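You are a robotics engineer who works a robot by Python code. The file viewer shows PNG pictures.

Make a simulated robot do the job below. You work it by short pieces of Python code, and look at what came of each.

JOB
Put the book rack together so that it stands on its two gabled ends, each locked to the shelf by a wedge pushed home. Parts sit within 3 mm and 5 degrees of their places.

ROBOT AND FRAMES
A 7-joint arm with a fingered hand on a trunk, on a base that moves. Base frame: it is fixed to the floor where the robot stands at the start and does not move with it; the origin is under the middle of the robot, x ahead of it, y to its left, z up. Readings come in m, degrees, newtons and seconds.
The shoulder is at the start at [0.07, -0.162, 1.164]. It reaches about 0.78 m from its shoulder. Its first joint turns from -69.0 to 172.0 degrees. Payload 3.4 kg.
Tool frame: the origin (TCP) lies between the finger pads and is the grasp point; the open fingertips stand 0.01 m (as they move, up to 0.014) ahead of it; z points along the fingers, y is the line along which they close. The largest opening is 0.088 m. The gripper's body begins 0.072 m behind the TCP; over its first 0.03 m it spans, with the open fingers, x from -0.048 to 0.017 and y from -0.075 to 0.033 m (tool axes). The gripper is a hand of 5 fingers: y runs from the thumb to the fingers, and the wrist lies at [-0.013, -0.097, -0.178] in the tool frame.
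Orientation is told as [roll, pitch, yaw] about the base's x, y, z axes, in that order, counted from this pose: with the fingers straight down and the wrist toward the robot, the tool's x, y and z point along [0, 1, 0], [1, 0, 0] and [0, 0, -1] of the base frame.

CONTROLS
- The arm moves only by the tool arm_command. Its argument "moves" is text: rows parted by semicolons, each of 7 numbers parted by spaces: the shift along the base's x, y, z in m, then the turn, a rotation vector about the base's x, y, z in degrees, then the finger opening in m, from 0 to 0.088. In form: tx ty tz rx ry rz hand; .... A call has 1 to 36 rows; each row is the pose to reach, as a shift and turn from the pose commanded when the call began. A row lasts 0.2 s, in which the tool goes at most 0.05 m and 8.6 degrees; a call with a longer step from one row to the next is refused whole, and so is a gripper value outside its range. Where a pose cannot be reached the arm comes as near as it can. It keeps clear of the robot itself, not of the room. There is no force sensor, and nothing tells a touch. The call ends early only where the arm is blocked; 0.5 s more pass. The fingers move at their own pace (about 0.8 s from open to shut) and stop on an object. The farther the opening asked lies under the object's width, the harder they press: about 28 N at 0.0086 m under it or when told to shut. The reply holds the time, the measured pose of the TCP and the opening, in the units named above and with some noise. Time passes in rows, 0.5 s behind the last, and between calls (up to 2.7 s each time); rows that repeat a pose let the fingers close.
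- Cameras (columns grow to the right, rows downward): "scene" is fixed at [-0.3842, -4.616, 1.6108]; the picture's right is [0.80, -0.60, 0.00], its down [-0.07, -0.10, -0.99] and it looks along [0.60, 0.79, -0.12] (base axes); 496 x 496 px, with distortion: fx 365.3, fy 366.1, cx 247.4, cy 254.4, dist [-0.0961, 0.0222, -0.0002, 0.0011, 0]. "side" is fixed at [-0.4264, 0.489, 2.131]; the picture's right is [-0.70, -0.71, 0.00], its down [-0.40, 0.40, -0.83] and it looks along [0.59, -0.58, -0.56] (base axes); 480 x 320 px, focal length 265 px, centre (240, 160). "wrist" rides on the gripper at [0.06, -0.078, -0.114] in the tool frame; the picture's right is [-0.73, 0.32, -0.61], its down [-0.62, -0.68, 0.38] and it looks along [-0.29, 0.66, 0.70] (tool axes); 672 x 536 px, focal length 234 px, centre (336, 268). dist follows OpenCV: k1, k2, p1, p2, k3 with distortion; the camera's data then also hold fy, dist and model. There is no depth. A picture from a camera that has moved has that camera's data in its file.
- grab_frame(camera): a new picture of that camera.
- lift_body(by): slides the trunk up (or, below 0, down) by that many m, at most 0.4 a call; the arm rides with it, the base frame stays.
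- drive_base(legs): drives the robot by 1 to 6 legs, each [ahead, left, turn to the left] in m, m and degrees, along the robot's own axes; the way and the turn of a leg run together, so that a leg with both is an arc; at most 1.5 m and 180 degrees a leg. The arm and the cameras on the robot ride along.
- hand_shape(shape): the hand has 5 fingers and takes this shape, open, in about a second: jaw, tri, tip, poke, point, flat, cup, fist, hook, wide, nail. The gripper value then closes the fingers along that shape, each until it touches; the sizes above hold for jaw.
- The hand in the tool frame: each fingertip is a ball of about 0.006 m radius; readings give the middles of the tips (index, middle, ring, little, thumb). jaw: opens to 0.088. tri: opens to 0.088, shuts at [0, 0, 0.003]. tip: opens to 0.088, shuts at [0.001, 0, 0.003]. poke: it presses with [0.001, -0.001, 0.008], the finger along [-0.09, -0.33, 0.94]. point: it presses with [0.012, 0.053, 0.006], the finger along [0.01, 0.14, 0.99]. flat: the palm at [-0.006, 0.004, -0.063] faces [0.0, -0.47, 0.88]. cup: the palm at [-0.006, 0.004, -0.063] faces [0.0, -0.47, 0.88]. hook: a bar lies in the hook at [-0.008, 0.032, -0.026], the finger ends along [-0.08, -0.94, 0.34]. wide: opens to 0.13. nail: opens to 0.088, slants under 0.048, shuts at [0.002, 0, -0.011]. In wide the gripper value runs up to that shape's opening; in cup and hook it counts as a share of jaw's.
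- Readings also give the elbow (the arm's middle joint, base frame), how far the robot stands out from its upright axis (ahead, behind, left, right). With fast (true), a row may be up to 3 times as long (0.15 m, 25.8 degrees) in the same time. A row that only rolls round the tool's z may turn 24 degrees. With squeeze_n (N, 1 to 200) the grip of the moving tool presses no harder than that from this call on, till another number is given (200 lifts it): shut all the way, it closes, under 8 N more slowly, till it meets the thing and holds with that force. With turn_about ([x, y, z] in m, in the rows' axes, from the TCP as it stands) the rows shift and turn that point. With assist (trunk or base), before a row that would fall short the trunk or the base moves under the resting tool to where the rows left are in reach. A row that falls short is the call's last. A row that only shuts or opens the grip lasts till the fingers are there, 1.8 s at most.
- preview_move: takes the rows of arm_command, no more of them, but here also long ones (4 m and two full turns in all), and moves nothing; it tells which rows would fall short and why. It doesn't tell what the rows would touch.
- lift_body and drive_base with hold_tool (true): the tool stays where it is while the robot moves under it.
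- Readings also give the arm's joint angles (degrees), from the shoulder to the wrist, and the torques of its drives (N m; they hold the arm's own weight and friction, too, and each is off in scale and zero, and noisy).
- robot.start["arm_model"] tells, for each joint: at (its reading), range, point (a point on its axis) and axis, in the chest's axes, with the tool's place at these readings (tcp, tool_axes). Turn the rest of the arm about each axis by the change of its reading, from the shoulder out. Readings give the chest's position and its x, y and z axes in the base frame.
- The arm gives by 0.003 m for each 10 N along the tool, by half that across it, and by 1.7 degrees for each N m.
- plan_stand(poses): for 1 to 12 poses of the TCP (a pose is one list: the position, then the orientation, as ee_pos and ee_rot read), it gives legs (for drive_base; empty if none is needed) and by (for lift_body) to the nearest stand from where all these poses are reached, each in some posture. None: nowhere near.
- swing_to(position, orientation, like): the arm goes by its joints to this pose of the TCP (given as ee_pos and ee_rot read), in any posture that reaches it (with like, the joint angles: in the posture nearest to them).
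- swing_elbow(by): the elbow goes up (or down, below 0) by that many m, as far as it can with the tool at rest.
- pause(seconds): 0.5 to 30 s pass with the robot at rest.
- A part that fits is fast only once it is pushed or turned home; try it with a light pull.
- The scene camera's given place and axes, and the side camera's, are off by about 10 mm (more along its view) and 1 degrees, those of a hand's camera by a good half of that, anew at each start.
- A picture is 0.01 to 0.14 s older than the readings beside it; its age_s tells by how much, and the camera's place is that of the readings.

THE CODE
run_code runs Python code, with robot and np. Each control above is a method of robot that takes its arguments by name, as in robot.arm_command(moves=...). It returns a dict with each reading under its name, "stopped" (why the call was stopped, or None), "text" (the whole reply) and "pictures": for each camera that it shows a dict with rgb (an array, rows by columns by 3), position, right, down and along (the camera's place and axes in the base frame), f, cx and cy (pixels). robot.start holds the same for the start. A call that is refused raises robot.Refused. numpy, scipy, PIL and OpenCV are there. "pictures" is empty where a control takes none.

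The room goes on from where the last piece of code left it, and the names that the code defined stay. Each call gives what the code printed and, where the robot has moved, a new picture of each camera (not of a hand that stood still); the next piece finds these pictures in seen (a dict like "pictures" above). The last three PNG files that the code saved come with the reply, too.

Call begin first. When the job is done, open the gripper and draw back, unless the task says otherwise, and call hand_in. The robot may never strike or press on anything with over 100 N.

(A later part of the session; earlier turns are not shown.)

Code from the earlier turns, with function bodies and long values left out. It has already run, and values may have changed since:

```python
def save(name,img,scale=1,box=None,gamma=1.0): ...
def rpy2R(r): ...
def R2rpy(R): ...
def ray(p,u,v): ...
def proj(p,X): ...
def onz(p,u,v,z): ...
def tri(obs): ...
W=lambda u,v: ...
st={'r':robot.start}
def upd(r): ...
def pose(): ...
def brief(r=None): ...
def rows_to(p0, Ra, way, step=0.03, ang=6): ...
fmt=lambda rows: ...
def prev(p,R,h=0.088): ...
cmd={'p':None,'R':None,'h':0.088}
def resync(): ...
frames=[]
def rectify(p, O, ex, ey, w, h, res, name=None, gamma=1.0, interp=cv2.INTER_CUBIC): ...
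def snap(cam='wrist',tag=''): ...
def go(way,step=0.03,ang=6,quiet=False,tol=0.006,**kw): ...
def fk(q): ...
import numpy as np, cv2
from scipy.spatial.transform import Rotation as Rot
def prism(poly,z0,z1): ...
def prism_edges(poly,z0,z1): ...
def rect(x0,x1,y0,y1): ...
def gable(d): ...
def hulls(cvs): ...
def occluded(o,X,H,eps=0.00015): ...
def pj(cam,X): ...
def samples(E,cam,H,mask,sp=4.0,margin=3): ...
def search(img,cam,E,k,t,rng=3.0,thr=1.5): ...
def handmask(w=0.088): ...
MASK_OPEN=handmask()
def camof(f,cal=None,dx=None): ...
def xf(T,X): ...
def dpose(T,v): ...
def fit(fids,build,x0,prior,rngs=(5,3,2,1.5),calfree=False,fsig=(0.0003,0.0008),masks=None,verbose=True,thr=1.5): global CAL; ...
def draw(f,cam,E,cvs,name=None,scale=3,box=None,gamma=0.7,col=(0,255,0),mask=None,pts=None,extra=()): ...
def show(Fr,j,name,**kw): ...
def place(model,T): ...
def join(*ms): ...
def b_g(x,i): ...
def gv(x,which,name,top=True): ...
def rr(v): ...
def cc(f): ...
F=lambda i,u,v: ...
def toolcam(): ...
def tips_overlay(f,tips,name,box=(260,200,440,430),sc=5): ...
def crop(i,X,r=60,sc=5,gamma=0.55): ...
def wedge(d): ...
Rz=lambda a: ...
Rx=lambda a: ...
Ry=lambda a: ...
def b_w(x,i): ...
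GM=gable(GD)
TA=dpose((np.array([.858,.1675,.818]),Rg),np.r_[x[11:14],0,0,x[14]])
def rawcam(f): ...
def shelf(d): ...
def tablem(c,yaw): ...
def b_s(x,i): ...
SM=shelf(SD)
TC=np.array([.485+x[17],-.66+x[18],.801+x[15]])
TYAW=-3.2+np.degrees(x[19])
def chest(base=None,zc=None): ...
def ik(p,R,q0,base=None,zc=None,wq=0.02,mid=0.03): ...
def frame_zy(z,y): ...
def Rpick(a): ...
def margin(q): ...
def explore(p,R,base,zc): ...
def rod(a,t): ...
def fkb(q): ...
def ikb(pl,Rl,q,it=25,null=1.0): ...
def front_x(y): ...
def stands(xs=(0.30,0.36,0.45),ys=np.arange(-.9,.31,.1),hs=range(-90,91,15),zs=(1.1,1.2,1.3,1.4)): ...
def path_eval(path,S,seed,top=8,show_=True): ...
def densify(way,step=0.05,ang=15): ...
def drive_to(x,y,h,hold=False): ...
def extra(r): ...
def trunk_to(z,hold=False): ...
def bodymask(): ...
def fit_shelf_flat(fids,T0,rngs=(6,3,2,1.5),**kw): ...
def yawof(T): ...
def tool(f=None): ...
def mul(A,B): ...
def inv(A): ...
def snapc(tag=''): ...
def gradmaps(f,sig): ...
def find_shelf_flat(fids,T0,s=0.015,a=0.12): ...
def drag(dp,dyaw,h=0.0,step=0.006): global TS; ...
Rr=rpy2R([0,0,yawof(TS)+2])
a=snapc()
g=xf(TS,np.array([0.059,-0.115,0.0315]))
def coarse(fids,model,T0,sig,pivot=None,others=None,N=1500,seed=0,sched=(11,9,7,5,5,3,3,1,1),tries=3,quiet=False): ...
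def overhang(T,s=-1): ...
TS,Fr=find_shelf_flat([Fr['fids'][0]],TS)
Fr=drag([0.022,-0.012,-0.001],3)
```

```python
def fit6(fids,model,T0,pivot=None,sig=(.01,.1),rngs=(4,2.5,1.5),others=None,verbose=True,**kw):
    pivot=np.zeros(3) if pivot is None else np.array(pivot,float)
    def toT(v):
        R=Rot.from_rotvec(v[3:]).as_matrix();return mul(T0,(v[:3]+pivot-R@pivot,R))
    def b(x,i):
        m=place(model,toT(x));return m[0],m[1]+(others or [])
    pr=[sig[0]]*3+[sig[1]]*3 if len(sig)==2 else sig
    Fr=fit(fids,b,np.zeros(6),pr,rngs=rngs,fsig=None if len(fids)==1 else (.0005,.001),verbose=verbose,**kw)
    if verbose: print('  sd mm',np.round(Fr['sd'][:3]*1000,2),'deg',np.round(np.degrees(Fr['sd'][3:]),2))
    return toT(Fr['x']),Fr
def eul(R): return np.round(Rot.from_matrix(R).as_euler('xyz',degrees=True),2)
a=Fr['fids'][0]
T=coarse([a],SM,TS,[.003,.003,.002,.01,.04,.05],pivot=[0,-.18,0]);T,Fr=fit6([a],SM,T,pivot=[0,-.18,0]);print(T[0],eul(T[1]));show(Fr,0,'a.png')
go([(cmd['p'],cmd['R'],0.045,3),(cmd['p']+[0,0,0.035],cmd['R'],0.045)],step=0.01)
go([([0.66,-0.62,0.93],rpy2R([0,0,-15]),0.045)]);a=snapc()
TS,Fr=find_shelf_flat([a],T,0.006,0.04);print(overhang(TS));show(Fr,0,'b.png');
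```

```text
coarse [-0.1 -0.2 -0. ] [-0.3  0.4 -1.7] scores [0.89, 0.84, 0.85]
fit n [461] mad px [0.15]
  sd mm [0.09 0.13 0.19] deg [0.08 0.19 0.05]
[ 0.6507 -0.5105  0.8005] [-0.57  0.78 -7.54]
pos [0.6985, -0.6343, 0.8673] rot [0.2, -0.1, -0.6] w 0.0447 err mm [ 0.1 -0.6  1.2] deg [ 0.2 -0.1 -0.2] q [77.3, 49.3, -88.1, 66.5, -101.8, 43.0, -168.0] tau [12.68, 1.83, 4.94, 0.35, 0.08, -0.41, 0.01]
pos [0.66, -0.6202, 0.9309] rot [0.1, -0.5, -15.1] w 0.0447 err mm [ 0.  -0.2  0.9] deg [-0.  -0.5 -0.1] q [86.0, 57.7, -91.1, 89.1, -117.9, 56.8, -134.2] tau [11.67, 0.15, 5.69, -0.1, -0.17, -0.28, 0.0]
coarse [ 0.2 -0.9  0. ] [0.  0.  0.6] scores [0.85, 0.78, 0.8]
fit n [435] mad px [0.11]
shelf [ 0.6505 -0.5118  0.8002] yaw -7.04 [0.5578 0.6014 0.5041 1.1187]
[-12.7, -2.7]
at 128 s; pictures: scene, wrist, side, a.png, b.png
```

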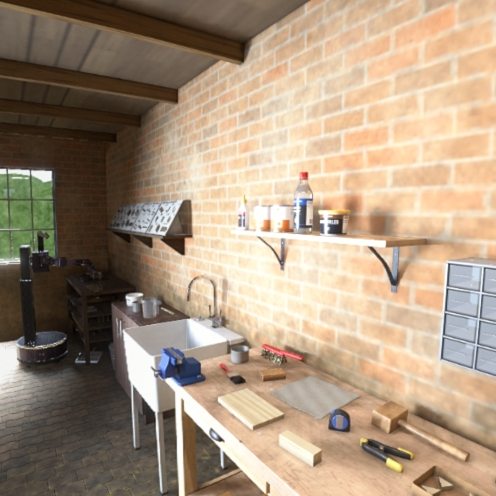

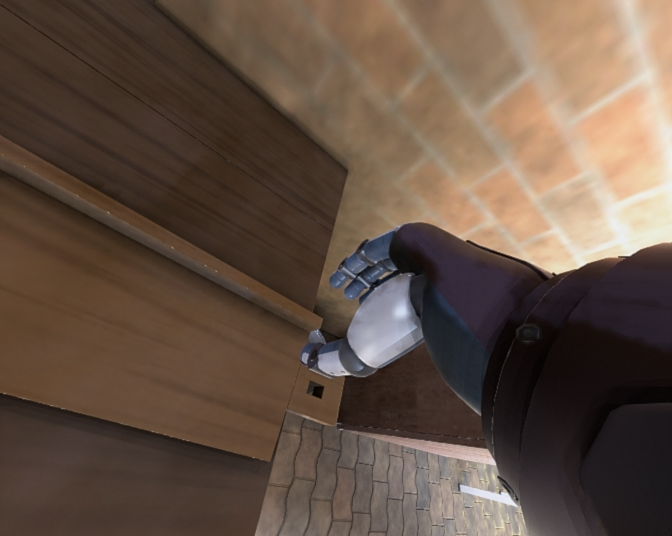

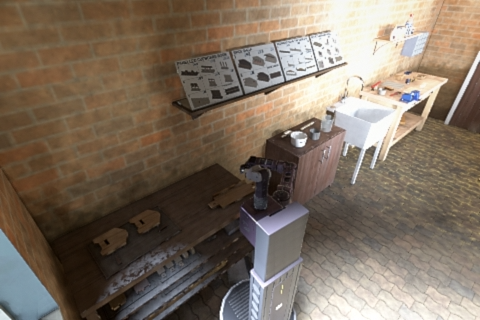

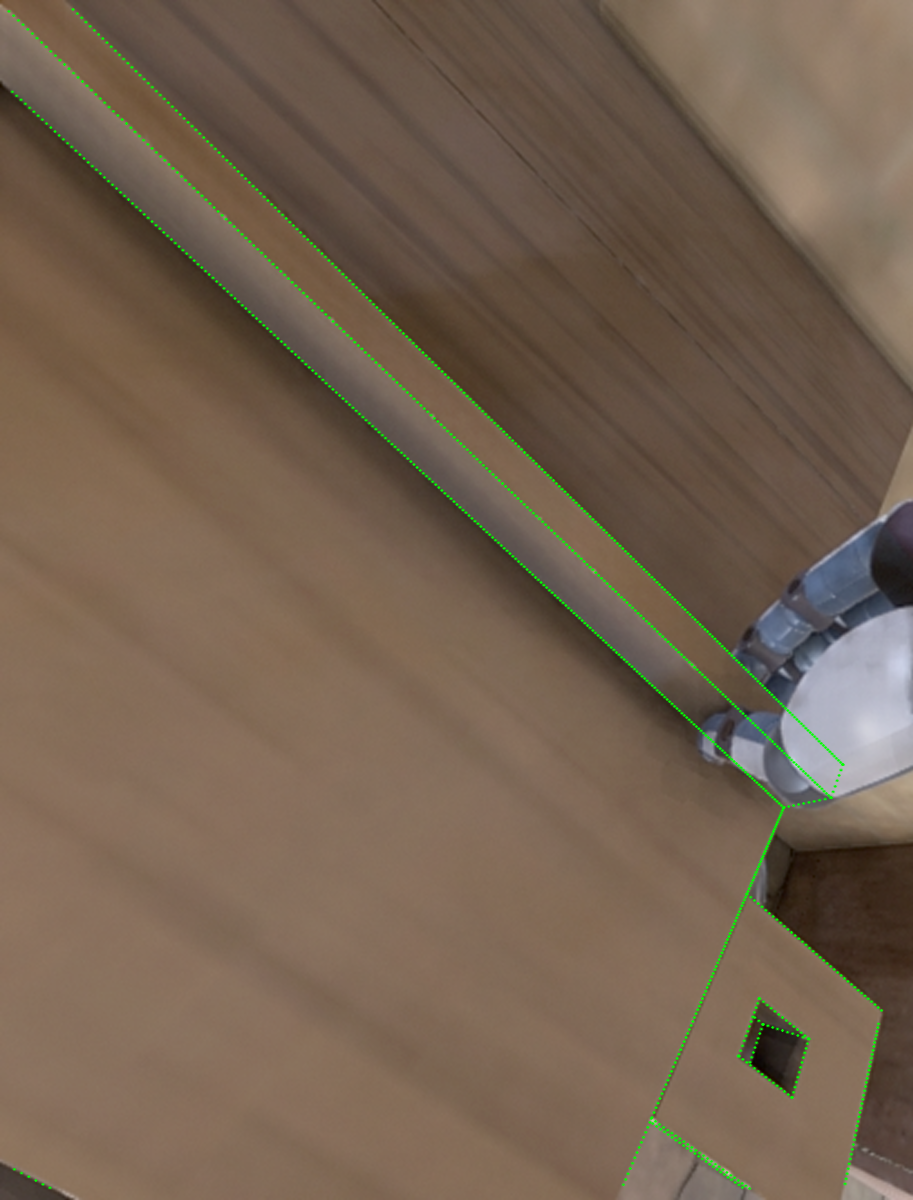

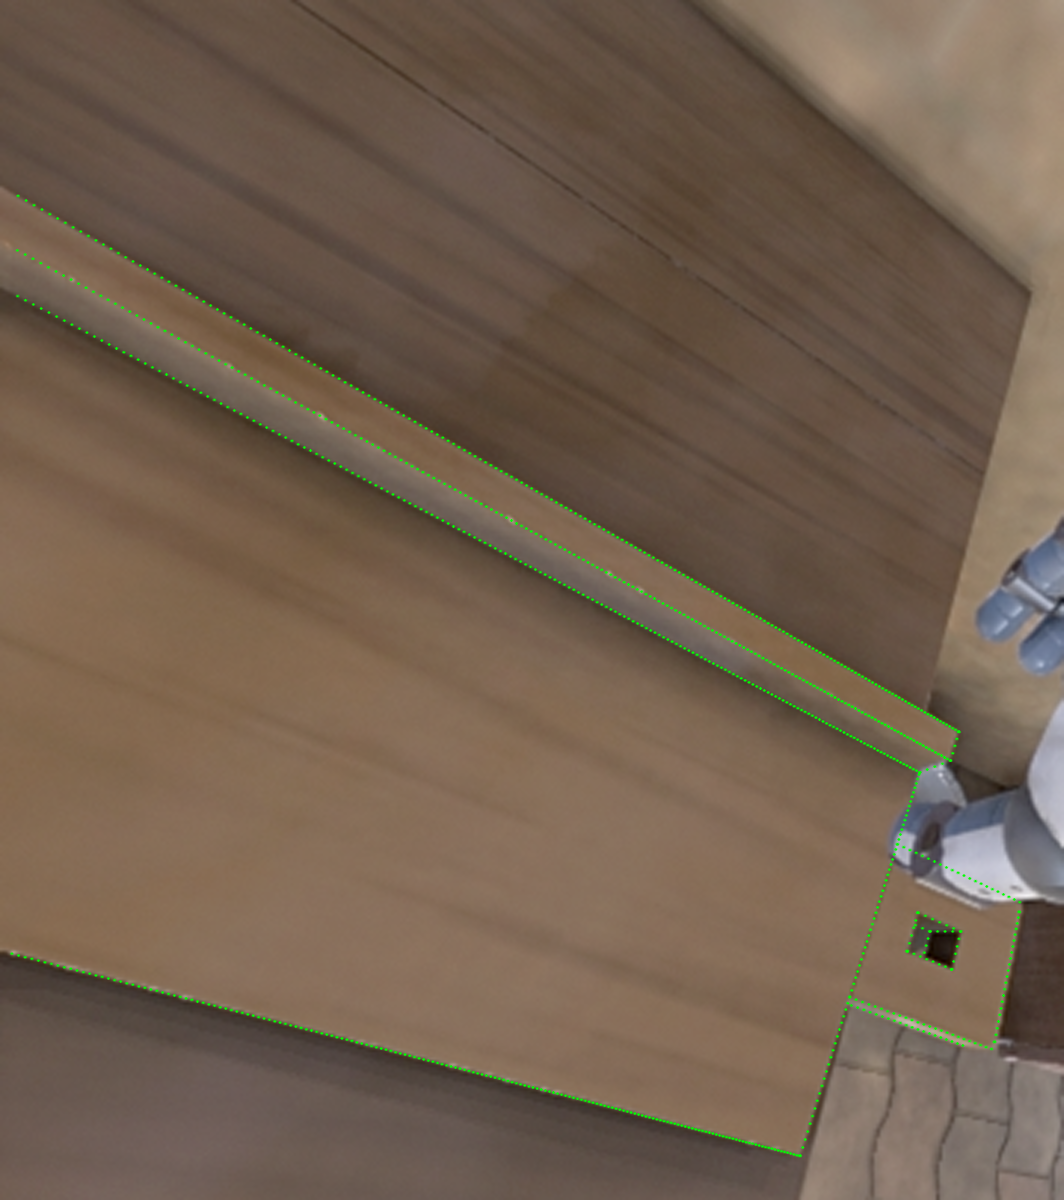

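```python
g=xf(TS,np.array([0.059,0.125,0.0315]));Rr=rpy2R([0,0,yawof(TS)])
go([(g+[0,0,0.06],Rr,0.045),(g+[0,0,0.03],Rr,0.045)])
go([(g,Rr,0.045),(g,Rr,0.0,5)],step=0.01)
Fr=drag([-0.022,-0.018,0],3);print(overhang(TS));show(Fr,0,'a.png');
```

```text
pos [0.7236, -0.3939, 0.8613] rot [0.0, -0.1, -7.4] w 0.0447 err mm [-0.8  1.1 -0.4] deg [-0.  -0.1 -0.4] q [79.0, 26.2, -93.1, 80.9, -132.3, 60.9, -115.1] tau [14.08, 0.88, 5.25, 1.0, -0.37, -0.2, 0.07]
pos [0.7255, -0.3941, 0.8316] rot [-0.1, -0.1, -7.0] w 0.0036 err mm [ 1.1  0.9 -0.1] deg [-0.1 -0.1  0. ] q [76.1, 25.1, -94.2, 78.1, -134.6, 57.6, -114.8] tau [13.48, -0.13, 4.97, 1.36, -0.01, -0.21, 0.19]
pos [0.7028, -0.4117, 0.8314] rot [0.1, -0.1, -4.2] w 0.0036 err mm [ 0.4  1.3 -0.3] deg [ 0.1 -0.1 -0.2] q [75.9, 31.1, -94.7, 85.1, -135.0, 56.4, -115.9] tau [13.79, 0.78, 5.11, 0.42, -0.15, -0.02, 0.06]
coarse [-5.5  3.8 -0. ] [ 0.   0.  -2.8] scores [0.58, 0.77, 0.63]
fit n [413] mad px [0.25]
shelf [ 0.6279 -0.5281  0.8007] yaw -7.10 [0.5633 0.5182 0.4998 1.228 ]
[4.7, 14.8]
at 136 s; pictures: scene, wrist, side, a.png
```

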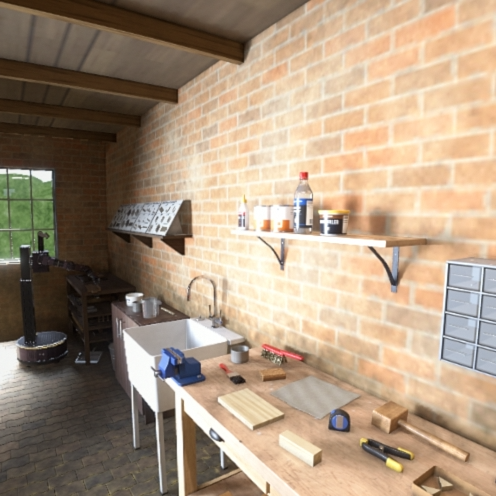

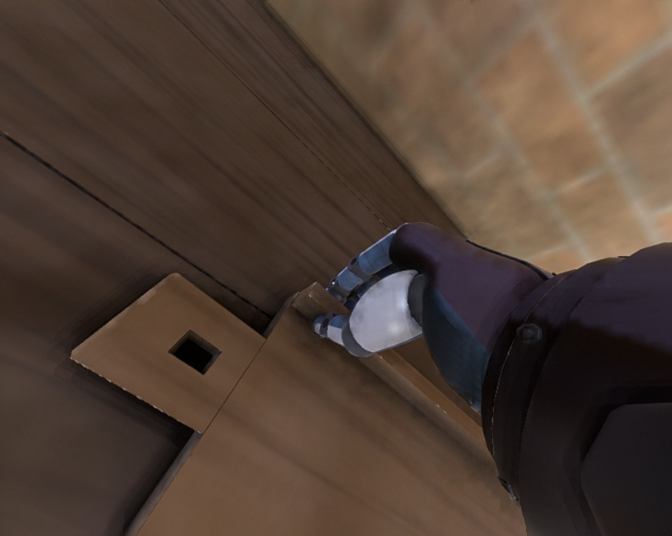

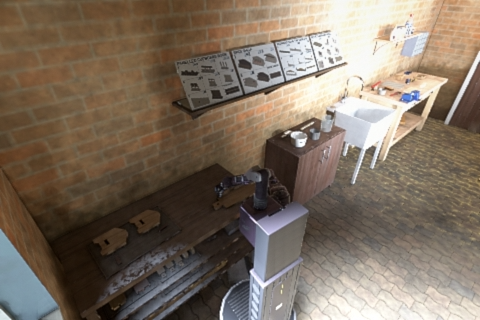

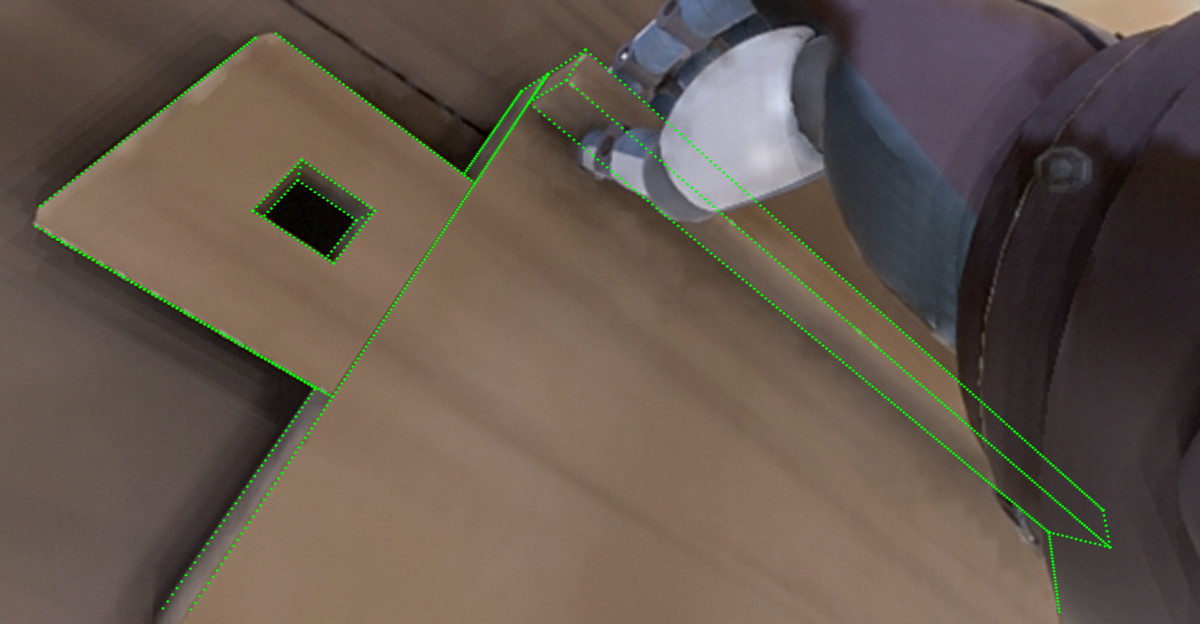

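```python
Fr=drag([-0.028,-0.012,0.0005],4);print(overhang(TS))
go([(cmd['p'],cmd['R'],0.045,3),(cmd['p']+[0,0,0.04],cmd['R'],0.045)],step=0.01)
go([([0.64,-0.55,0.93],rpy2R([0,0,-10]),0.045)]);a=snapc()
go([([0.64,-0.72,0.90],rpy2R([0,0,-25]),0.045)]);b=snapc()
TS,Fr=find_shelf_flat([a,b],TS,0.004,0.03);print(overhang(TS));show(Fr,1,'b.png');
```

```text
pos [0.6746, -0.4243, 0.831] rot [0.3, -0.2, -0.1] w 0.0036 err mm [ 0.2  0.7 -1.2] deg [ 0.3 -0.2 -0.1] q [75.7, 37.2, -95.3, 93.2, -135.8, 55.0, -117.3] tau [12.45, 1.37, 5.17, 0.47, -0.18, 0.08, 0.06]
coarse [-3.5  3.2  0. ] [ 0.   0.  -1.4] scores [0.72, 0.56, 0.64]
fit n [420] mad px [0.23]
shelf [ 0.6061 -0.5428  0.8006] yaw -4.17 [0.563  0.519  0.5019 1.2094]
[24.8, 27.2]
pos [0.6748, -0.4242, 0.8716] rot [0.4, 0.0, -0.3] w 0.045 err mm [ 0.4  0.8 -0.6] deg [ 0.4 -0.  -0.3] q [81.8, 38.7, -95.9, 96.9, -130.4, 58.2, -117.9] tau [12.99, 0.95, 5.47, 0.71, -0.32, -0.23, 0.04]
pos [0.639, -0.5481, 0.9308] rot [0.3, -0.3, -10.0] w 0.045 err mm [-1.   1.9  0.8] deg [ 0.2 -0.3  0. ] q [87.7, 56.9, -93.2, 102.4, -122.1, 60.8, -124.9] tau [11.36, 0.98, 5.74, 0.42, -0.24, -0.2, 0.08]
pos [0.6404, -0.7188, 0.8996] rot [0.1, 0.0, -24.9] w 0.045 err mm [ 0.4  1.2 -0.4] deg [ 0.1 -0.   0.1] q [84.0, 61.9, -93.9, 77.2, -114.5, 50.0, -138.9] tau [10.5, 0.54, 5.43, -0.14, -0.16, -0.43, 0.04]
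coarse [ 0.7 -0.1 -0. ] [-0.   0.   0.1] scores [0.78, 0.79, 0.78]
fit n [422, 364] mad px [0.16, 0.16]
shelf [ 0.6066 -0.5426  0.8002] yaw -4.20 [0.3892 0.3958 0.3622 0.7903]
[24.5, 27.1]
at 144 s; pictures: scene, wrist, side, b.png
```

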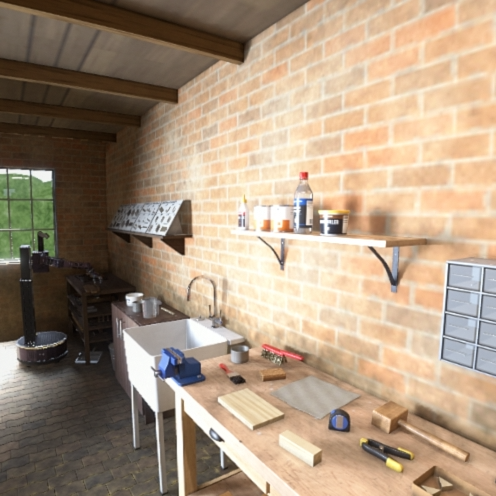

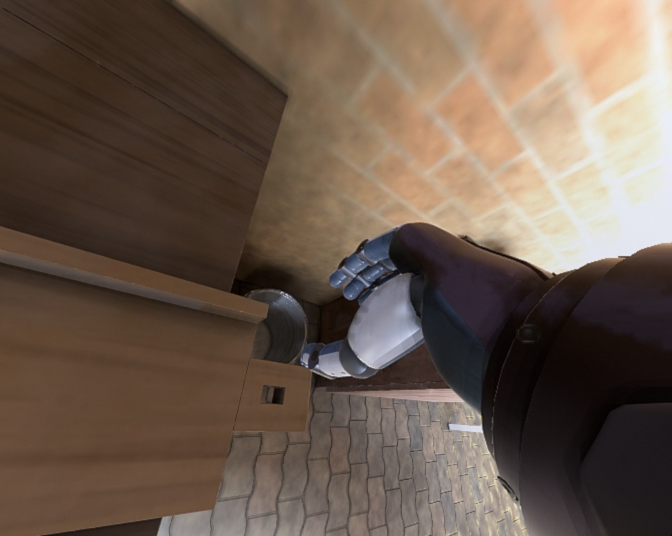

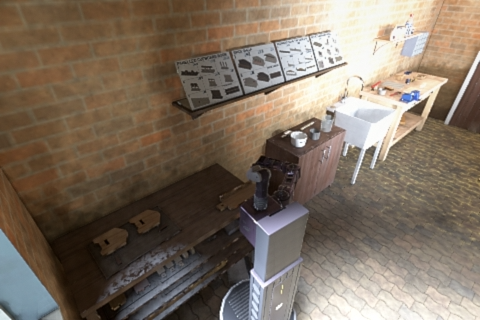

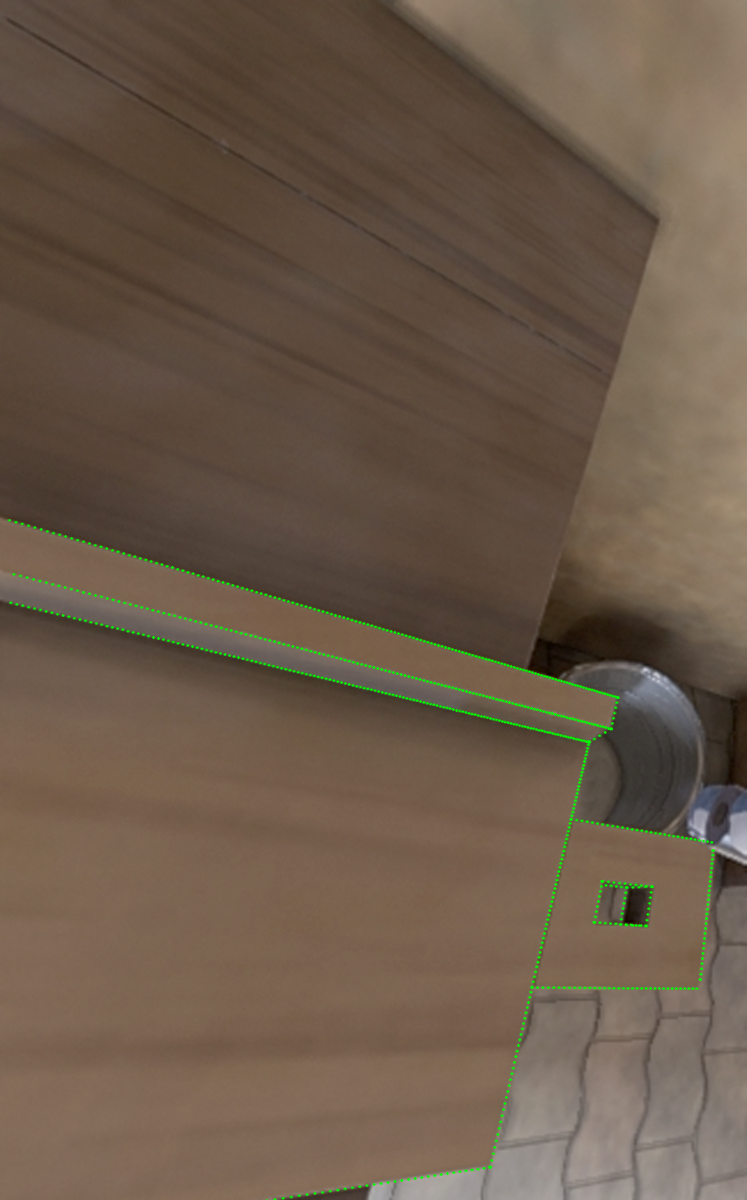

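```python
print('cabinet',tri([F(3,687,928),F(16,644,930)]))
def arc_path(TG,a0=25,a1=88,r=0.147,n=8,phi1=80):
    foot=xf(TG,np.array([0,0,-.009]));foot=foot+[0,0.0,-0.016]
    out=[]
    for t in np.linspace(0,1,n):
        ph=np.radians(14+(phi1-14)*t);out.append((foot+r*np.array([0,-np.cos(ph),np.sin(ph)])+0.009*np.array([0,np.sin(ph),np.cos(ph)]),Rpick(a0+(a1-a0)*t)))
    return out
S=stands(xs=(0.29,0.33),ys=np.arange(-.2,.31,.04),hs=range(0,121,10),zs=(1.1,1.15,1.2,1.25,1.3,1.35,1.4))
ap=arc_path(TA)
pk=densify([([.849,-.06,.90],Rpick(25)),([.849,-.04,.846],Rpick(25)),([.849,.025,.845],Rpick(25))]+ap+[(ap[-1][0]+[-.02,0,.05],Rpick(90))])
for sd in ([45,55,-60,60,-70,50,-60],[45,55,-60,60,100,-50,120],[20,80,-60,60,0,50,-100],[20,80,-60,60,0,-50,100],[60,80,-100,60,-100,50,0]):
    print('seed',sd);path_eval(pk,S,sd,4)
```

```text
cabinet (array([ 0.6145, -1.1972,  0.1899]), [array([-0.1, -0.7]), array([0. , 0.9])])
seed [45, 55, -60, 60, -70, 50, -60]
[ 0.23  0.04 80.    1.2 ] margin 13 elbow z 1.14 [  84.  130. -131.   59.  -27.   61. -110.] [-28. 132. -40.  89. -50.  68. -34.]
[ 0.24  0.08 80.    1.2 ] margin 12 elbow z 1.13 [  91.  132. -130.   48.  -33.   69. -113.] [-21. 132. -48.  94. -53.  64. -35.]
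[ 0.24  0.12 70.    1.2 ] margin 11 elbow z 1.12 [  92.  123. -131.   48.  -32.   70. -115.] [-25. 133. -35.  96. -59.  66. -31.]
[ 0.23  0.04 80.    1.25] margin 10 elbow z 1.13 [ 103.  133. -132.   51.  -45.   65. -107.] [-34. 126. -34.  87. -55.  65. -29.]
seed [45, 55, -60, 60, 100, -50, 120]
[ 0.23  0.04 80.    1.2 ] margin 12 elbow z 1.13 [  93.  135. -123.   59.  135.  -66.   78.] [-28. 132. -40.  89. 130. -68. 146.]
[ 0.24  0.08 70.    1.2 ] margin 12 elbow z 1.13 [  94.  127. -123.   59.  134.  -67.   77.] [-32. 135. -28.  92. 125. -69. 149.]
[ 0.23  0.04 80.    1.25] margin 11 elbow z 1.13 [ 106.  134. -128.   51.  128.  -67.   75.] [-35. 127. -35.  87. 127. -64. 150.]
[ 0.23  0.   80.    1.2 ] margin 9 elbow z 1.14 [  91.  134. -122.   67.  134.  -60.   85.] [-35. 133. -32.  82. 133. -72. 146.]
seed [20, 80, -60, 60, 0, 50, -100]
[ 0.24  0.08 70.    1.2 ] margin 11 elbow z 1.19 [  10.  100. -123.   59.   51.   69. -150.] [-32. 134. -27.  92. -56.  70. -31.]
[ 0.23  0.   90.    1.15] margin 11 elbow z 1.16 [  71.  136. -132.   62.  -11.   61. -114.] [-23. 136. -57.  83. -37.  70. -47.]
[ 0.23  0.   80.    1.25] margin 10 elbow z 1.19 [ -20.   91. -106.   60.   72.   71. -154.] [-42. 128. -25.  81. -51.  69. -30.]
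[ 0.24  0.08 70.    1.25] margin 10 elbow z 1.18 [ -18.   90. -102.   51.   60.   71. -151.] [-40. 129. -22.  90. -60.  67. -26.]
seed [20, 80, -60, 60, 0, -50, 100]
[ 0.23  0.04 80.    1.2 ] margin 12 elbow z 1.13 [  93.  135. -123.   59.  135.  -66.   78.] [-28. 132. -40.  89. 130. -68. 146.]
[ 0.24  0.08 70.    1.2 ] margin 12 elbow z 1.13 [  94.  127. -123.   59.  134.  -67.   77.] [-32. 135. -28.  92. 125. -69. 149.]
[ 0.23  0.04 80.    1.25] margin 11 elbow z 1.13 [ 106.  134. -128.   51.  128.  -67.   75.] [-35. 127. -35.  87. 127. -64. 150.]
[ 0.23  0.   80.    1.2 ] margin 9 elbow z 1.14 [  91.  134. -122.   67.  134.  -60.   84.] [-35. 133. -32.  82. 133. -72. 146.]
seed [60, 80, -100, 60, -100, 50, 0]
[ 0.23  0.04 80.    1.2 ] margin 13 elbow z 1.14 [  86.  131. -130.   59.  -29.   61. -109.] [-28. 132. -40.  89. -50.  68. -34.]
[ 0.24  0.08 80.    1.2 ] margin 11 elbow z 1.13 [  92.  132. -130.   48.  -33.   70. -113.] [-21. 132. -48.  94. -53.  64. -35.]
[ 0.24  0.12 70.    1.2 ] margin 11 elbow z 1.12 [  92.  124. -130.   48.  -34.   70. -114.] [-25. 133. -35.  96. -59.  66. -31.]
[ 0.23  0.04 80.    1.25] margin 10 elbow z 1.13 [ 104.  133. -132.   51.  -45.   65. -107.] [-34. 126. -34.  87. -55.  65. -29.]
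at 144 s; pictures: none, as the robot has not moved
```

```python
S=stands(xs=(0.29,0.33),ys=np.arange(-.4,.31,.04),hs=range(0,121,10),zs=(1.15,1.2,1.25,1.3,1.35))
pk=densify([([.849,-.06,.90],Rpick(25)),([.849,-.04,.846],Rpick(25)),([.849,.025,.845],Rpick(25)),([.849,.055,.905],Rpick(48)),([.81,.03,.97],Rpick(68)),([.74,-.03,.99],Rpick(88)),([.70,-.08,.99],Rpick(95))])
for sd in ([45,55,-60,60,-70,50,-60],[20,80,-60,60,0,-50,100],[0,80,-90,60,20,30,-100]):
    print('seed',sd);sc,Qs=path_eval(pk,S,sd,5)
    j=np.argmax(sc);print(np.round(Qs[::2,j]))
```

```text
seed [45, 55, -60, 60, -70, 50, -60]
[ 0.23 -0.08 80.    1.3 ] margin 23 elbow z 1.22 [  -0.   90. -104.   61.   57.   52. -147.] [-23. 119. -51. 121. -85.  53.   6.]
[ 0.19 -0.08 80.    1.25] margin 20 elbow z 1.19 [   6.   93. -110.   54.   50.   59. -136.] [-17. 127. -57. 116. -74.  54. -10.]
[ 0.19 -0.   70.    1.25] margin 19 elbow z 1.18 [  11.   92. -104.   49.   35.   59. -134.] [-16. 128. -55. 120. -84.  54.  -8.]
[ 0.23 -0.   70.    1.3 ] margin 19 elbow z 1.21 [   3.   89. -101.   57.   44.   53. -145.] [-24. 120. -50. 125. -96.  54.   9.]
[ 0.22 -0.12 80.    1.25] margin 19 elbow z 1.23 [  40.  103. -120.   73.   27.   39. -129.] [-20. 128. -46. 122. -74.  58.  -0.]
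[[  -0.   90. -104.   61.   57.   52. -147.]
 [  -6.   80.  -92.   49.   51.   49. -141.]
 [   0.   82.  -84.   55.   37.   38. -132.]
 [   3.   96.  -66.   76.  -48.   31.  -54.]
 [  -5.  109.  -53.   94.  -71.   47.  -23.]
 [ -20.  118.  -47.  111.  -78.   54.   -4.]
 [ -23.  119.  -51.  121.  -85.   53.    6.]]
seed [20, 80, -60, 60, 0, -50, 100]
[  0.18  -0.2  100.     1.2 ] margin 14 elbow z 1.10 [ 100.  132. -120.   53.  129.  -61.   98.] [-15. 133. -74. 106. 133. -53. 149.]
[  0.18  -0.16 100.     1.2 ] margin 12 elbow z 1.10 [  99.  135. -120.   50.  130.  -64.   93.] [-13. 133. -81. 110. 131. -47. 147.]
[ 0.18 -0.12 90.    1.25] margin 12 elbow z 1.11 [ 113.  129. -127.   49.  122.  -63.   91.] [-29. 131. -65. 113. 125. -39. 156.]
[  0.22  -0.24 100.     1.25] margin 11 elbow z 1.11 [ 104.  133. -128.   65.  124.  -49.  106.] [-30. 130. -59. 108. 136. -48. 158.]
[  0.18  -0.24 110.     1.2 ] margin 11 elbow z 1.09 [ 103.  135. -118.   41.  128.  -66.   95.] [ -7. 129. -86.  99. 138. -56. 144.]
[[ 100.  132. -120.   53.  129.  -61.   98.]
 [ 116.  130. -126.   44.  119.  -61.   97.]
 [ 123.  125. -128.   46.  112.  -60.  105.]
 [  79.  108. -115.   54.  120.  -61.  127.]
 [  23.  115.  -78.   70.  126.  -67.  139.]
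 [  -8.  128.  -70.   92.  134.  -61.  145.]
 [ -15.  133.  -74.  106.  133.  -53.  149.]]
seed [0, 80, -90, 60, 20, 30, -100]
[ 0.22 -0.16 90.    1.3 ] margin 26 elbow z 1.21 [ -18.   88.  -92.   61.   67.   54. -145.] [-23. 119. -52. 114. -73.  53.   0.]
[ 0.23 -0.08 80.    1.3 ] margin 23 elbow z 1.22 [ -14.   90.  -90.   61.   57.   52. -147.] [-23. 119. -51. 121. -85.  53.   6.]
[ 0.23 -0.04 80.    1.3 ] margin 21 elbow z 1.21 [ -22.   86.  -90.   56.   63.   60. -149.] [-21. 120. -61. 123. -91.  46.   7.]
[  0.22  -0.24 100.     1.3 ] margin 21 elbow z 1.19 [ -24.   85.  -93.   55.   75.   57. -138.] [-23. 117. -55. 104. -60.  55.  -8.]
[  0.22  -0.24 100.     1.25] margin 20 elbow z 1.20 [ -15.   94. -104.   65.   76.   60. -140.] [-20. 127. -60. 108. -53.  54. -15.]
[[ -18.   88.  -92.   61.   67.   54. -145.]
 [ -16.   78.  -86.   47.   58.   49. -137.]
 [  -7.   80.  -81.   50.   44.   40. -128.]
 [   2.   95.  -69.   67.  -35.   33.  -58.]
 [  -6.  108.  -57.   85.  -61.   48.  -27.]
 [ -20.  117.  -49.  103.  -67.   55.   -9.]
 [ -23.  119.  -52.  114.  -73.   53.    0.]]
at 144 s; pictures: none, as the robot has not moved
```

```python
go([([0.62,-0.60,1.0],rpy2R([0,0,-15]),0.055)])
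trunk_to(1.33)
r=upd(robot.drive_base(legs=[[0,0.07,0],[0,0,55]]));resync();brief();print(r['stands out'])
def swing(p,R,seed,wq=0.02):
    c,Rc=chest();q,err,pts=ikb((Rc.T@(np.array(p)-c))[None],(Rc.T@R)[None],np.array([seed],float),30,null=0.3)
    print('ik',np.round(q[0]),np.round(err,4),'elbow',pts[0,3]@Rc.T+c)
    r=upd(robot.swing_to(position=[float(v) for v in p],orientation=[float(v) for v in R2rpy(R)],like=[float(v) for v in q[0]]));resync();brief();extra(r)
    return r
swing([0.72,-0.30,1.12],Rz(-20)@Rpick(45),[0,90,-90,80,40,40,-130])
print(st['r']['stands out'])
```

```text
pos [0.6193, -0.5985, 0.9993] rot [-0.1, -0.3, -15.2] w 0.0533 err mm [-0.7  1.5 -0.7] deg [-0.2 -0.3 -0.2] q [94.5, 63.2, -88.9, 102.7, -114.5, 68.6, -130.8] tau [10.23, -0.8, 5.6, -0.5, -0.23, -0.3, 0.01]
t 148.5 pos [0.6204, -0.6002, 1.1865] rot [0.0, -0.3, -15.1] w 0.0533 stopped None 
  q [96.1, 63.2, -90.5, 102.4, -113.7, 68.2, -131.0] tau [10.65, -0.76, 5.72, -0.24, -0.22, -0.25, 0.01] elbow [0.2815, -0.6873, 1.3418] base [0.1242, -0.2269, -9.8]
t 152.1 pos [0.7215, 0.039, 1.1877] rot [0.0, -0.2, 40.1] w 0.0533 stopped None 
  q [96.1, 63.0, -90.4, 102.3, -113.5, 68.5, -130.9] tau [10.06, -0.65, 5.54, 0.2, -0.32, -0.31, 0.06] elbow [0.6029, -0.2899, 1.345] base [0.1389, -0.1583, 45.8]
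[0.611, 0.261, 0.261, 0.491]
ik [-17. 135. -53. 101.  -3.  32. -86.] [0.] elbow [ 0.5218 -0.3296  1.5161]
t 155.5 pos [0.7199, -0.3012, 1.1198] rot [0.3, 45.2, -109.8] w 0.0533 stopped None 
  q [-14.8, 134.5, -52.2, 101.6, -8.6, 32.1, -81.1] tau [4.15, 10.69, 1.35, -2.76, 0.05, -0.13, 0.04] elbow [0.5175, -0.3382, 1.5159] base [0.1389, -0.1583, 45.8]
[0.344, 0.261, 0.261, 0.603]
at 156 s; pictures: scene, wrist, side
```

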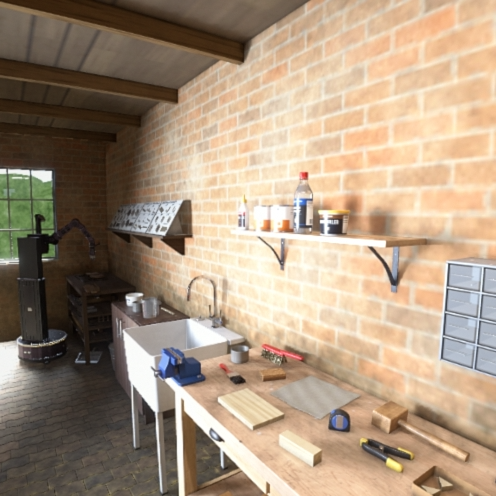

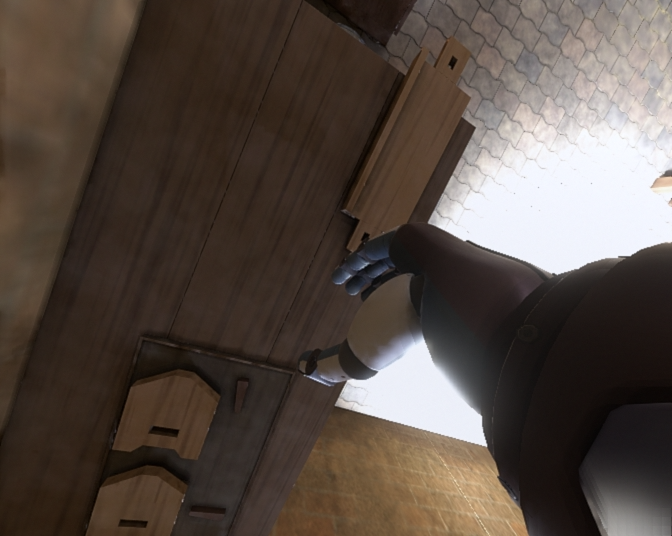

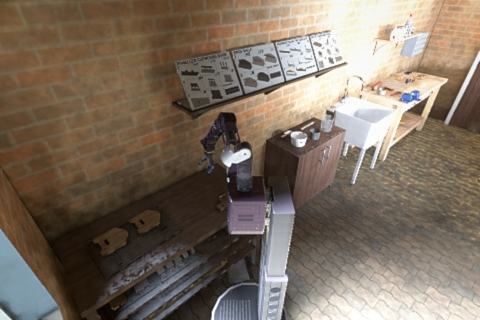

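```python
r=upd(robot.drive_base(legs=[[0,0,44.2]]));resync();brief()
drive_to(0.215,-0.16,90)
trunk_to(1.42)
up=np.array([0,0,0.12])
PK=[([.849,-.06,.90],Rpick(25)),([.849,-.04,.846],Rpick(25)),([.849,.025,.845],Rpick(25)),([.849,.055,.905],Rpick(48)),([.81,.03,.97],Rpick(68)),([.74,-.03,.99],Rpick(88)),([.70,-.08,.99],Rpick(95))]
swing(PK[0][0]+up,PK[0][1],[-18,88,-92,61,67,54,-145])
for p_,R_ in PK[1:]:
    r=go([(p_+up,R_,0.055)]);print('   chest',r['chest position'],r['elbow'])
    if r['bad']:break
```

```text
t 158.1 pos [0.6538, 0.1439, 1.1205] rot [-0.1, 44.8, -66.0] w 0.0533 stopped None 
  q [-15.2, 134.6, -52.0, 101.4, -8.8, 32.5, -80.9] tau [4.96, 10.55, 1.23, -2.52, 0.1, -0.09, 0.03] elbow [0.5337, -0.0226, 1.5144] base [0.134, -0.1645, 89.4]
t 159.9 pos [0.7303, 0.1557, 1.1215] rot [0.0, 44.7, -65.3] w 0.0533 stopped None 
  q [-15.2, 134.6, -52.0, 101.5, -8.8, 32.4, -80.8] tau [4.34, 10.08, 1.06, -2.91, 0.06, 0.03, -0.02] elbow [0.611, -0.0155, 1.5152] base [0.2147, -0.1554, 89.9]
t 161.7 pos [0.7325, 0.1537, 1.2128] rot [-0.1, 44.8, -65.4] w 0.0533 stopped None 
  q [-15.1, 134.9, -52.1, 101.5, -8.6, 32.7, -81.0] tau [4.9, 11.18, 0.96, -2.42, 0.16, 0.04, 0.07] elbow [0.6113, -0.0169, 1.6081] base [0.2146, -0.1554, 89.9]
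ik [ -19.   88.  -93.   58.   67.   56. -143.] [0.] elbow [ 0.6812 -0.103   1.3803]
t 164.2 pos [0.8488, -0.0599, 1.0213] rot [-0.5, 64.9, -90.3] w 0.0533 stopped None 
  q [-18.8, 87.9, -93.0, 59.7, 68.2, 55.2, -144.8] tau [-1.04, 13.67, -1.2, -2.11, 0.15, 0.19, 0.05] elbow [0.6848, -0.0996, 1.3889] base [0.2146, -0.1554, 89.9]
pos [0.8498, -0.0395, 0.9649] rot [0.6, 65.0, -89.9] w 0.0533 err mm [ 0.8  0.5 -1.1] deg [ 0.  -0.3 -0.4] q [-14.2, 77.1, -90.2, 45.7, 60.8, 50.6, -138.0] tau [-1.84, 13.24, -0.73, -2.93, 0.26, 0.26, 0.05]
   chest [0.2196, -0.1562, 1.4234] [0.6722, -0.1079, 1.3324]
pos [0.8511, 0.0251, 0.9638] rot [0.7, 65.0, -89.8] w 0.0533 err mm [ 2.1  0.1 -1.2] deg [ 0.  -0.3 -0.4] q [-3.2, 79.4, -88.4, 48.9, 48.6, 41.2, -130.5] tau [-0.45, 14.17, 0.2, -2.7, 0.31, 0.27, -0.02]
   chest [0.2196, -0.1559, 1.4234] [0.6749, -0.0883, 1.3387]
pos [0.849, 0.056, 1.024] rot [0.3, 42.1, -89.7] w 0.0534 err mm [ 0.  1. -1.] deg [ 0.1 -0.2  0.1] q [11.8, 94.9, -79.1, 67.5, -34.9, 32.0, -58.5] tau [1.24, 13.59, 1.74, -2.53, 0.16, 0.02, -0.03]
   chest [0.2203, -0.1558, 1.4217] [0.6875, -0.0792, 1.4214]
pos [0.8102, 0.0318, 1.0896] rot [0.5, 21.9, -89.9] w 0.0534 err mm [ 0.2  1.8 -0.4] deg [-0.1 -0.5 -0.1] q [-1.0, 108.0, -60.6, 86.0, -63.2, 48.3, -25.8] tau [2.67, 13.1, 1.8, -2.27, 0.04, 0.2, 0.0]
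   chest [0.2198, -0.1559, 1.4225] [0.6779, -0.0681, 1.4946]
pos [0.7407, -0.0302, 1.1075] rot [0.1, 2.0, -89.9] w 0.0534 err mm [ 0.7 -0.2 -2.5] deg [ 0.  -0.1  0.1] q [-11.1, 114.3, -54.2, 103.9, -72.7, 58.9, -6.7] tau [2.19, 11.65, 1.66, -1.42, -0.07, 0.47, 0.09]
   chest [0.2193, -0.1558, 1.4225] [0.6706, -0.0492, 1.5216]
pos [0.6992, -0.0801, 1.1078] rot [-0.1, -4.7, -89.7] w 0.0534 err mm [-0.8 -0.1 -2.2] deg [0.3 0.1 0.3] q [-14.4, 116.5, -57.6, 114.9, -77.8, 56.4, 2.5] tau [2.59, 11.08, 0.81, -0.74, 0.13, 0.59, -0.01]
   chest [0.2196, -0.156, 1.4222] [0.6684, -0.0383, 1.5303]
at 172 s; pictures: scene, wrist, side
```

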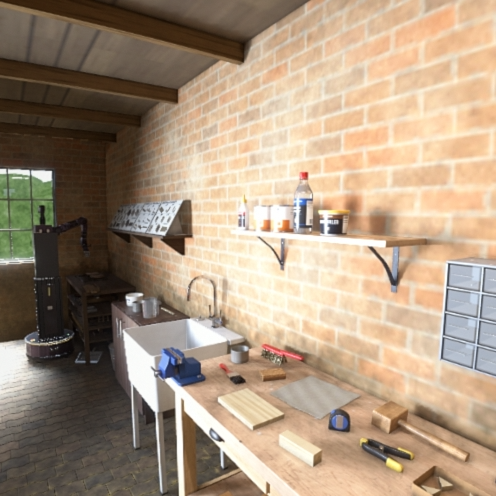

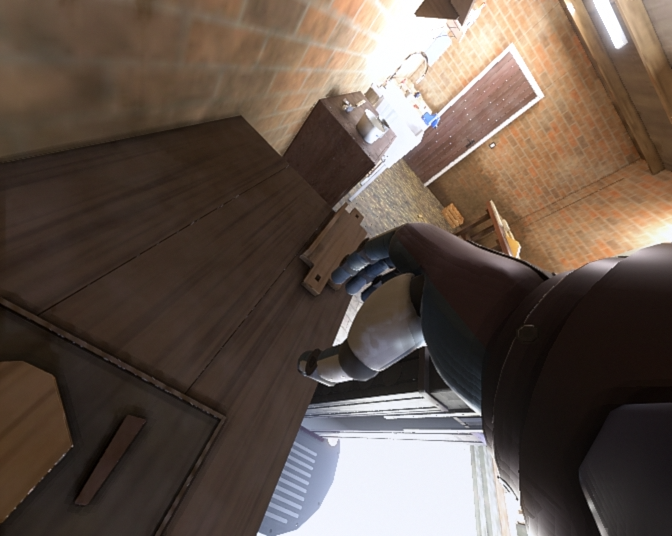

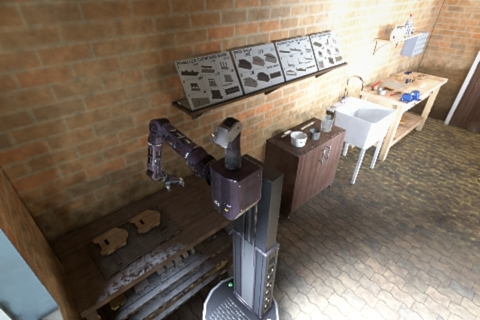

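```python
r=go([(p_+up,R_,0.06) for p_,R_ in PK[5:2:-1]]+[(np.array([.849,-.01,.90])+up,Rpick(34),0.06)])
trunk_to(1.30)
def tcp_for_tip(x,y,z,a,h):
    R=Rpick(a);return (np.array([x,y,z])-R@np.array([0,h/2+0.0065,0.003]),R,h)
r=go([tcp_for_tip(.851,-0.017,0.835,34,0.06)],step=0.015)
a=snapc();print(r['fingertips'])
m=frames[a]['mask']|MASK_OPEN;frames[a]['mask']=m
T=coarse([a],GM,TA,[.002,.002,.002,.005,.005,.01],pivot=[0,.12,0]);T,Fr=fit6([a],GM,T,pivot=[0,.12,0]);print(T[0],eul(T[1]),TA[0],xf(T,np.array([0,.175,0])))
print('tips',xf(tool(a),np.array(r['fingertips'])))
show(Fr,0,'a.png');
```

```text
pos [0.8499, -0.0109, 1.0186] rot [0.5, 56.0, -89.7] w 0.0579 err mm [ 0.9 -0.9 -1.4] deg [ 0.  -0.3 -0.1] q [20.8, 95.0, -111.9, 67.6, 38.7, 33.3, -125.4] tau [-0.76, 13.88, 0.4, -2.09, 0.07, 0.0, 0.06]
t 177.9 pos [0.8485, -0.0104, 0.8985] rot [0.5, 56.0, -89.7] w 0.0579 stopped None 
  q [25.0, 95.3, -115.3, 67.6, 37.2, 33.0, -124.5] tau [-0.94, 12.64, -0.18, -2.69, 0.23, 0.16, -0.01] elbow [0.6864, -0.0957, 1.2975] base [0.2147, -0.1554, 89.9]
pos [0.8518, 0.0021, 0.8651] rot [-0.1, 56.1, -90.1] w 0.0579 err mm [ 0.8  1.2 -1.8] deg [ 0.1  0.1 -0. ] q [23.4, 87.8, -116.9, 59.1, 41.3, 35.7, -124.3] tau [-0.22, 13.68, -0.14, -2.52, 0.23, 0.19, 0.0]
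[[0.0051, 0.0349, 0.0042], [-0.0097, 0.0358, 0.0027], [-0.0232, 0.0361, 0.0], [-0.0364, 0.0378, -0.011], [-0.0006, -0.0356, 0.0021]]
coarse [-0.6  0.5 -0.4] [ 0.1 -0.1  0. ] scores [0.94, 0.94, 0.93]
fit n [203] mad px [0.1]
  sd mm [0.12 0.23 0.33] deg [0.13 0.14 0.1 ]
[0.8495 0.1695 0.8302] [   0.26    0.   -179.77] [0.8491 0.1699 0.8312] [ 0.8502 -0.0055  0.831 ]
tips [[ 0.8567 -0.0143  0.8335]
 [ 0.8419 -0.016   0.8336]
 [ 0.8284 -0.0184  0.8349]
 [ 0.8152 -0.0285  0.8396]
 [ 0.8511  0.0232  0.8932]]
at 180 s; pictures: scene, wrist, side, a.png
```

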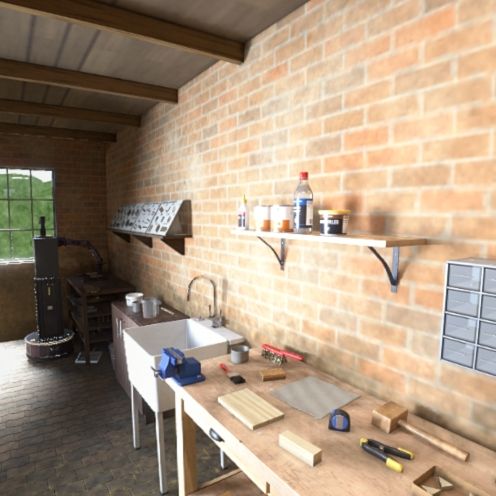

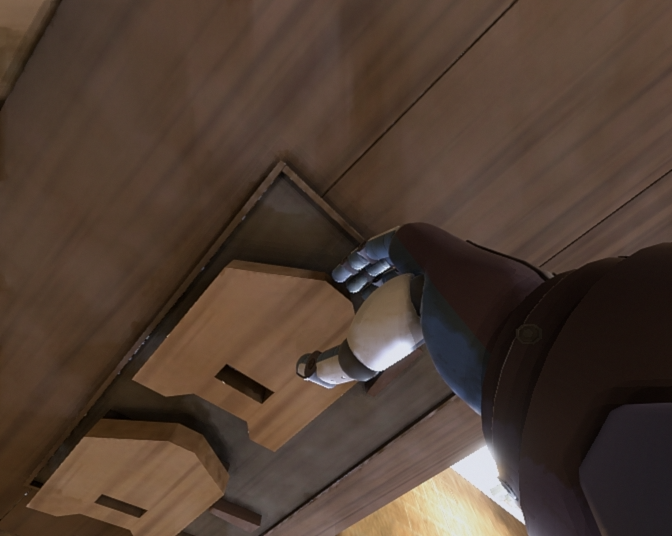

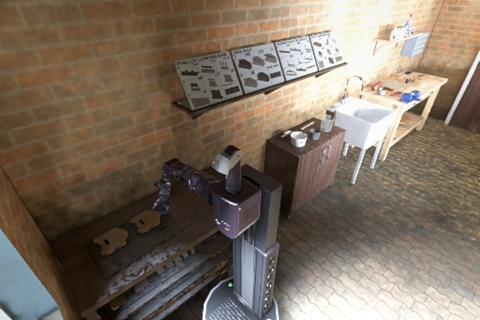

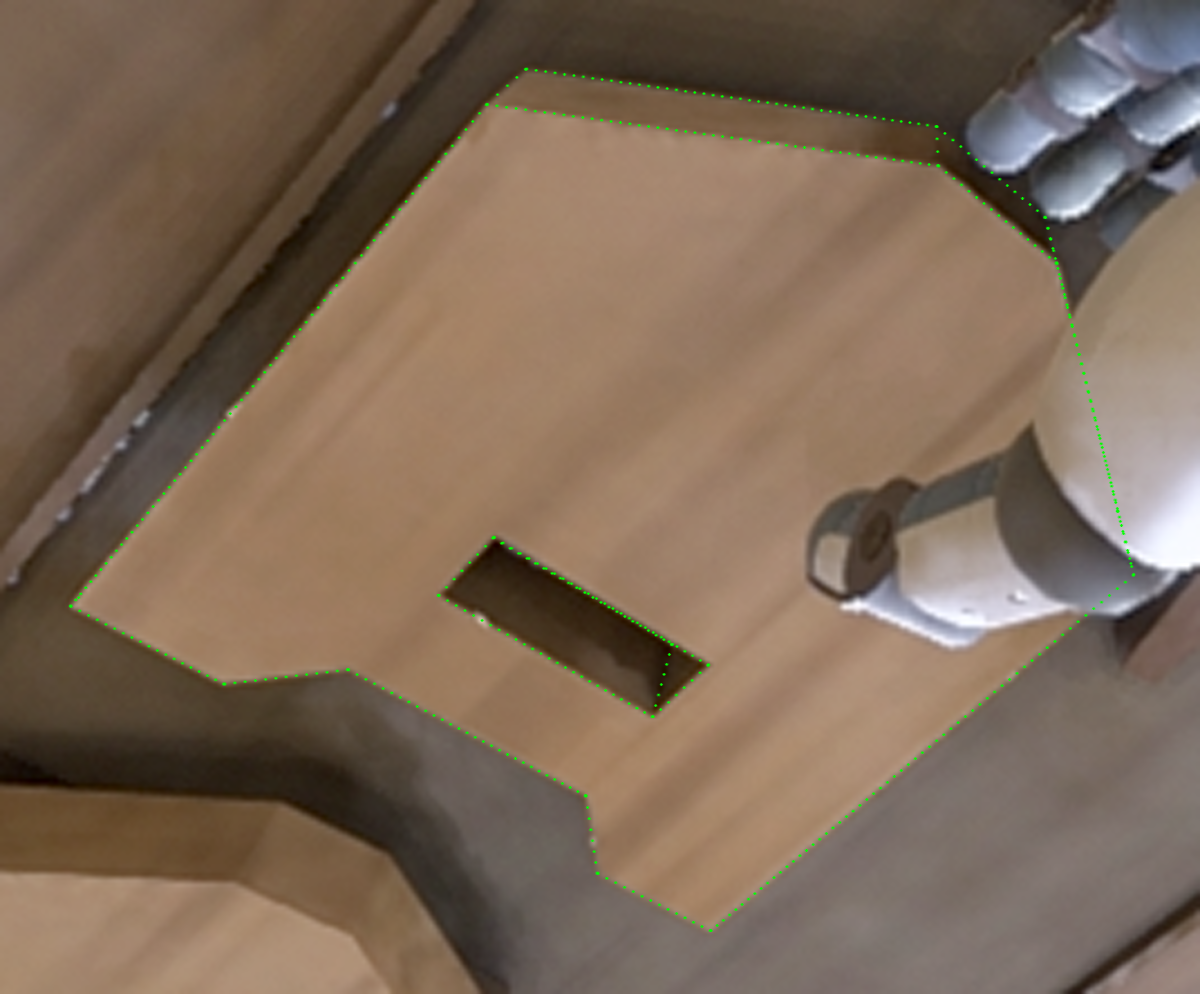

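```python
def track(model,T0,sig,pivot,name='a.png',fid=None,mask=None,others=None,**kw):
    a=snapc() if fid is None else fid
    if mask is not None: frames[a]['mask']=mask
    T=coarse([a],model,T0,sig,pivot=pivot,others=others);T,Fr=fit6([a],model,T,pivot=pivot,others=others,**kw)
    if name: show(Fr,0,name)
    return T,Fr,a
r=go([tcp_for_tip(.851,-0.017,0.8155,34,0.06)],step=0.005)
print('tips',xf(pose(),np.array(r['fingertips'])),r['fingertips'])
r=go([tcp_for_tip(.851,-0.002,0.815,33,0.06)],step=0.004)
T,Fr,a=track(GM,TA,[.002,.004,.002,.02,.005,.02],[0,.06,0]);print(T[0],eul(T[1]))
print('tips',xf(tool(a),np.array(r['fingertips'])),r['fingertips'])
```

```text
pos [0.8535, 0.0016, 0.8466] rot [-0.1, 56.3, -90.2] w 0.0577 err mm [ 2.5  0.7 -0.8] deg [ 0.3  0.1 -0.1] q [20.3, 83.2, -117.4, 53.6, 45.5, 38.0, -125.1] tau [0.53, 12.77, -0.89, -2.31, -0.03, -0.06, 0.09]
tips [[ 0.8585 -0.0143  0.8152]
 [ 0.8443 -0.0148  0.8151]
 [ 0.8302 -0.0184  0.8166]
 [ 0.817  -0.0285  0.8213]
 [ 0.853   0.0231  0.8751]] [[0.0051, 0.0349, 0.0042], [-0.0091, 0.0353, 0.0038], [-0.0232, 0.0361, 0.0], [-0.0364, 0.0378, -0.011], [-0.0006, -0.0356, 0.0021]]
pos [0.8516, 0.0155, 0.846] rot [0.0, 56.9, -89.9] w 0.058 err mm [ 0.6  0.1 -1.2] deg [-0.1 -0.   0.1] q [22.1, 83.0, -116.7, 53.6, 43.2, 36.8, -123.4] tau [0.89, 11.79, 0.26, -1.95, 0.23, 0.18, -0.01]
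coarse [-1.2  0.6 -0. ] [ 0.2 -0.   0. ] scores [0.94, 0.95, 0.94]
fit n [214] mad px [0.09]
  sd mm [0.06 0.18 0.16] deg [0.1  0.12 0.09]
[0.8503 0.1698 0.8308] [   0.21    0.05 -179.76]
tips [[ 0.8575 -0.0004  0.8146]
 [ 0.8427 -0.0012  0.8138]
 [ 0.8292 -0.0046  0.8159]
 [ 0.816  -0.0148  0.8205]
 [ 0.8517  0.0364  0.8748]] [[0.0051, 0.0349, 0.0042], [-0.0097, 0.036, 0.004], [-0.0232, 0.0361, 0.0], [-0.0364, 0.0378, -0.011], [-0.0006, -0.0356, 0.0021]]
at 182 s; pictures: scene, wrist, side, a.png
```

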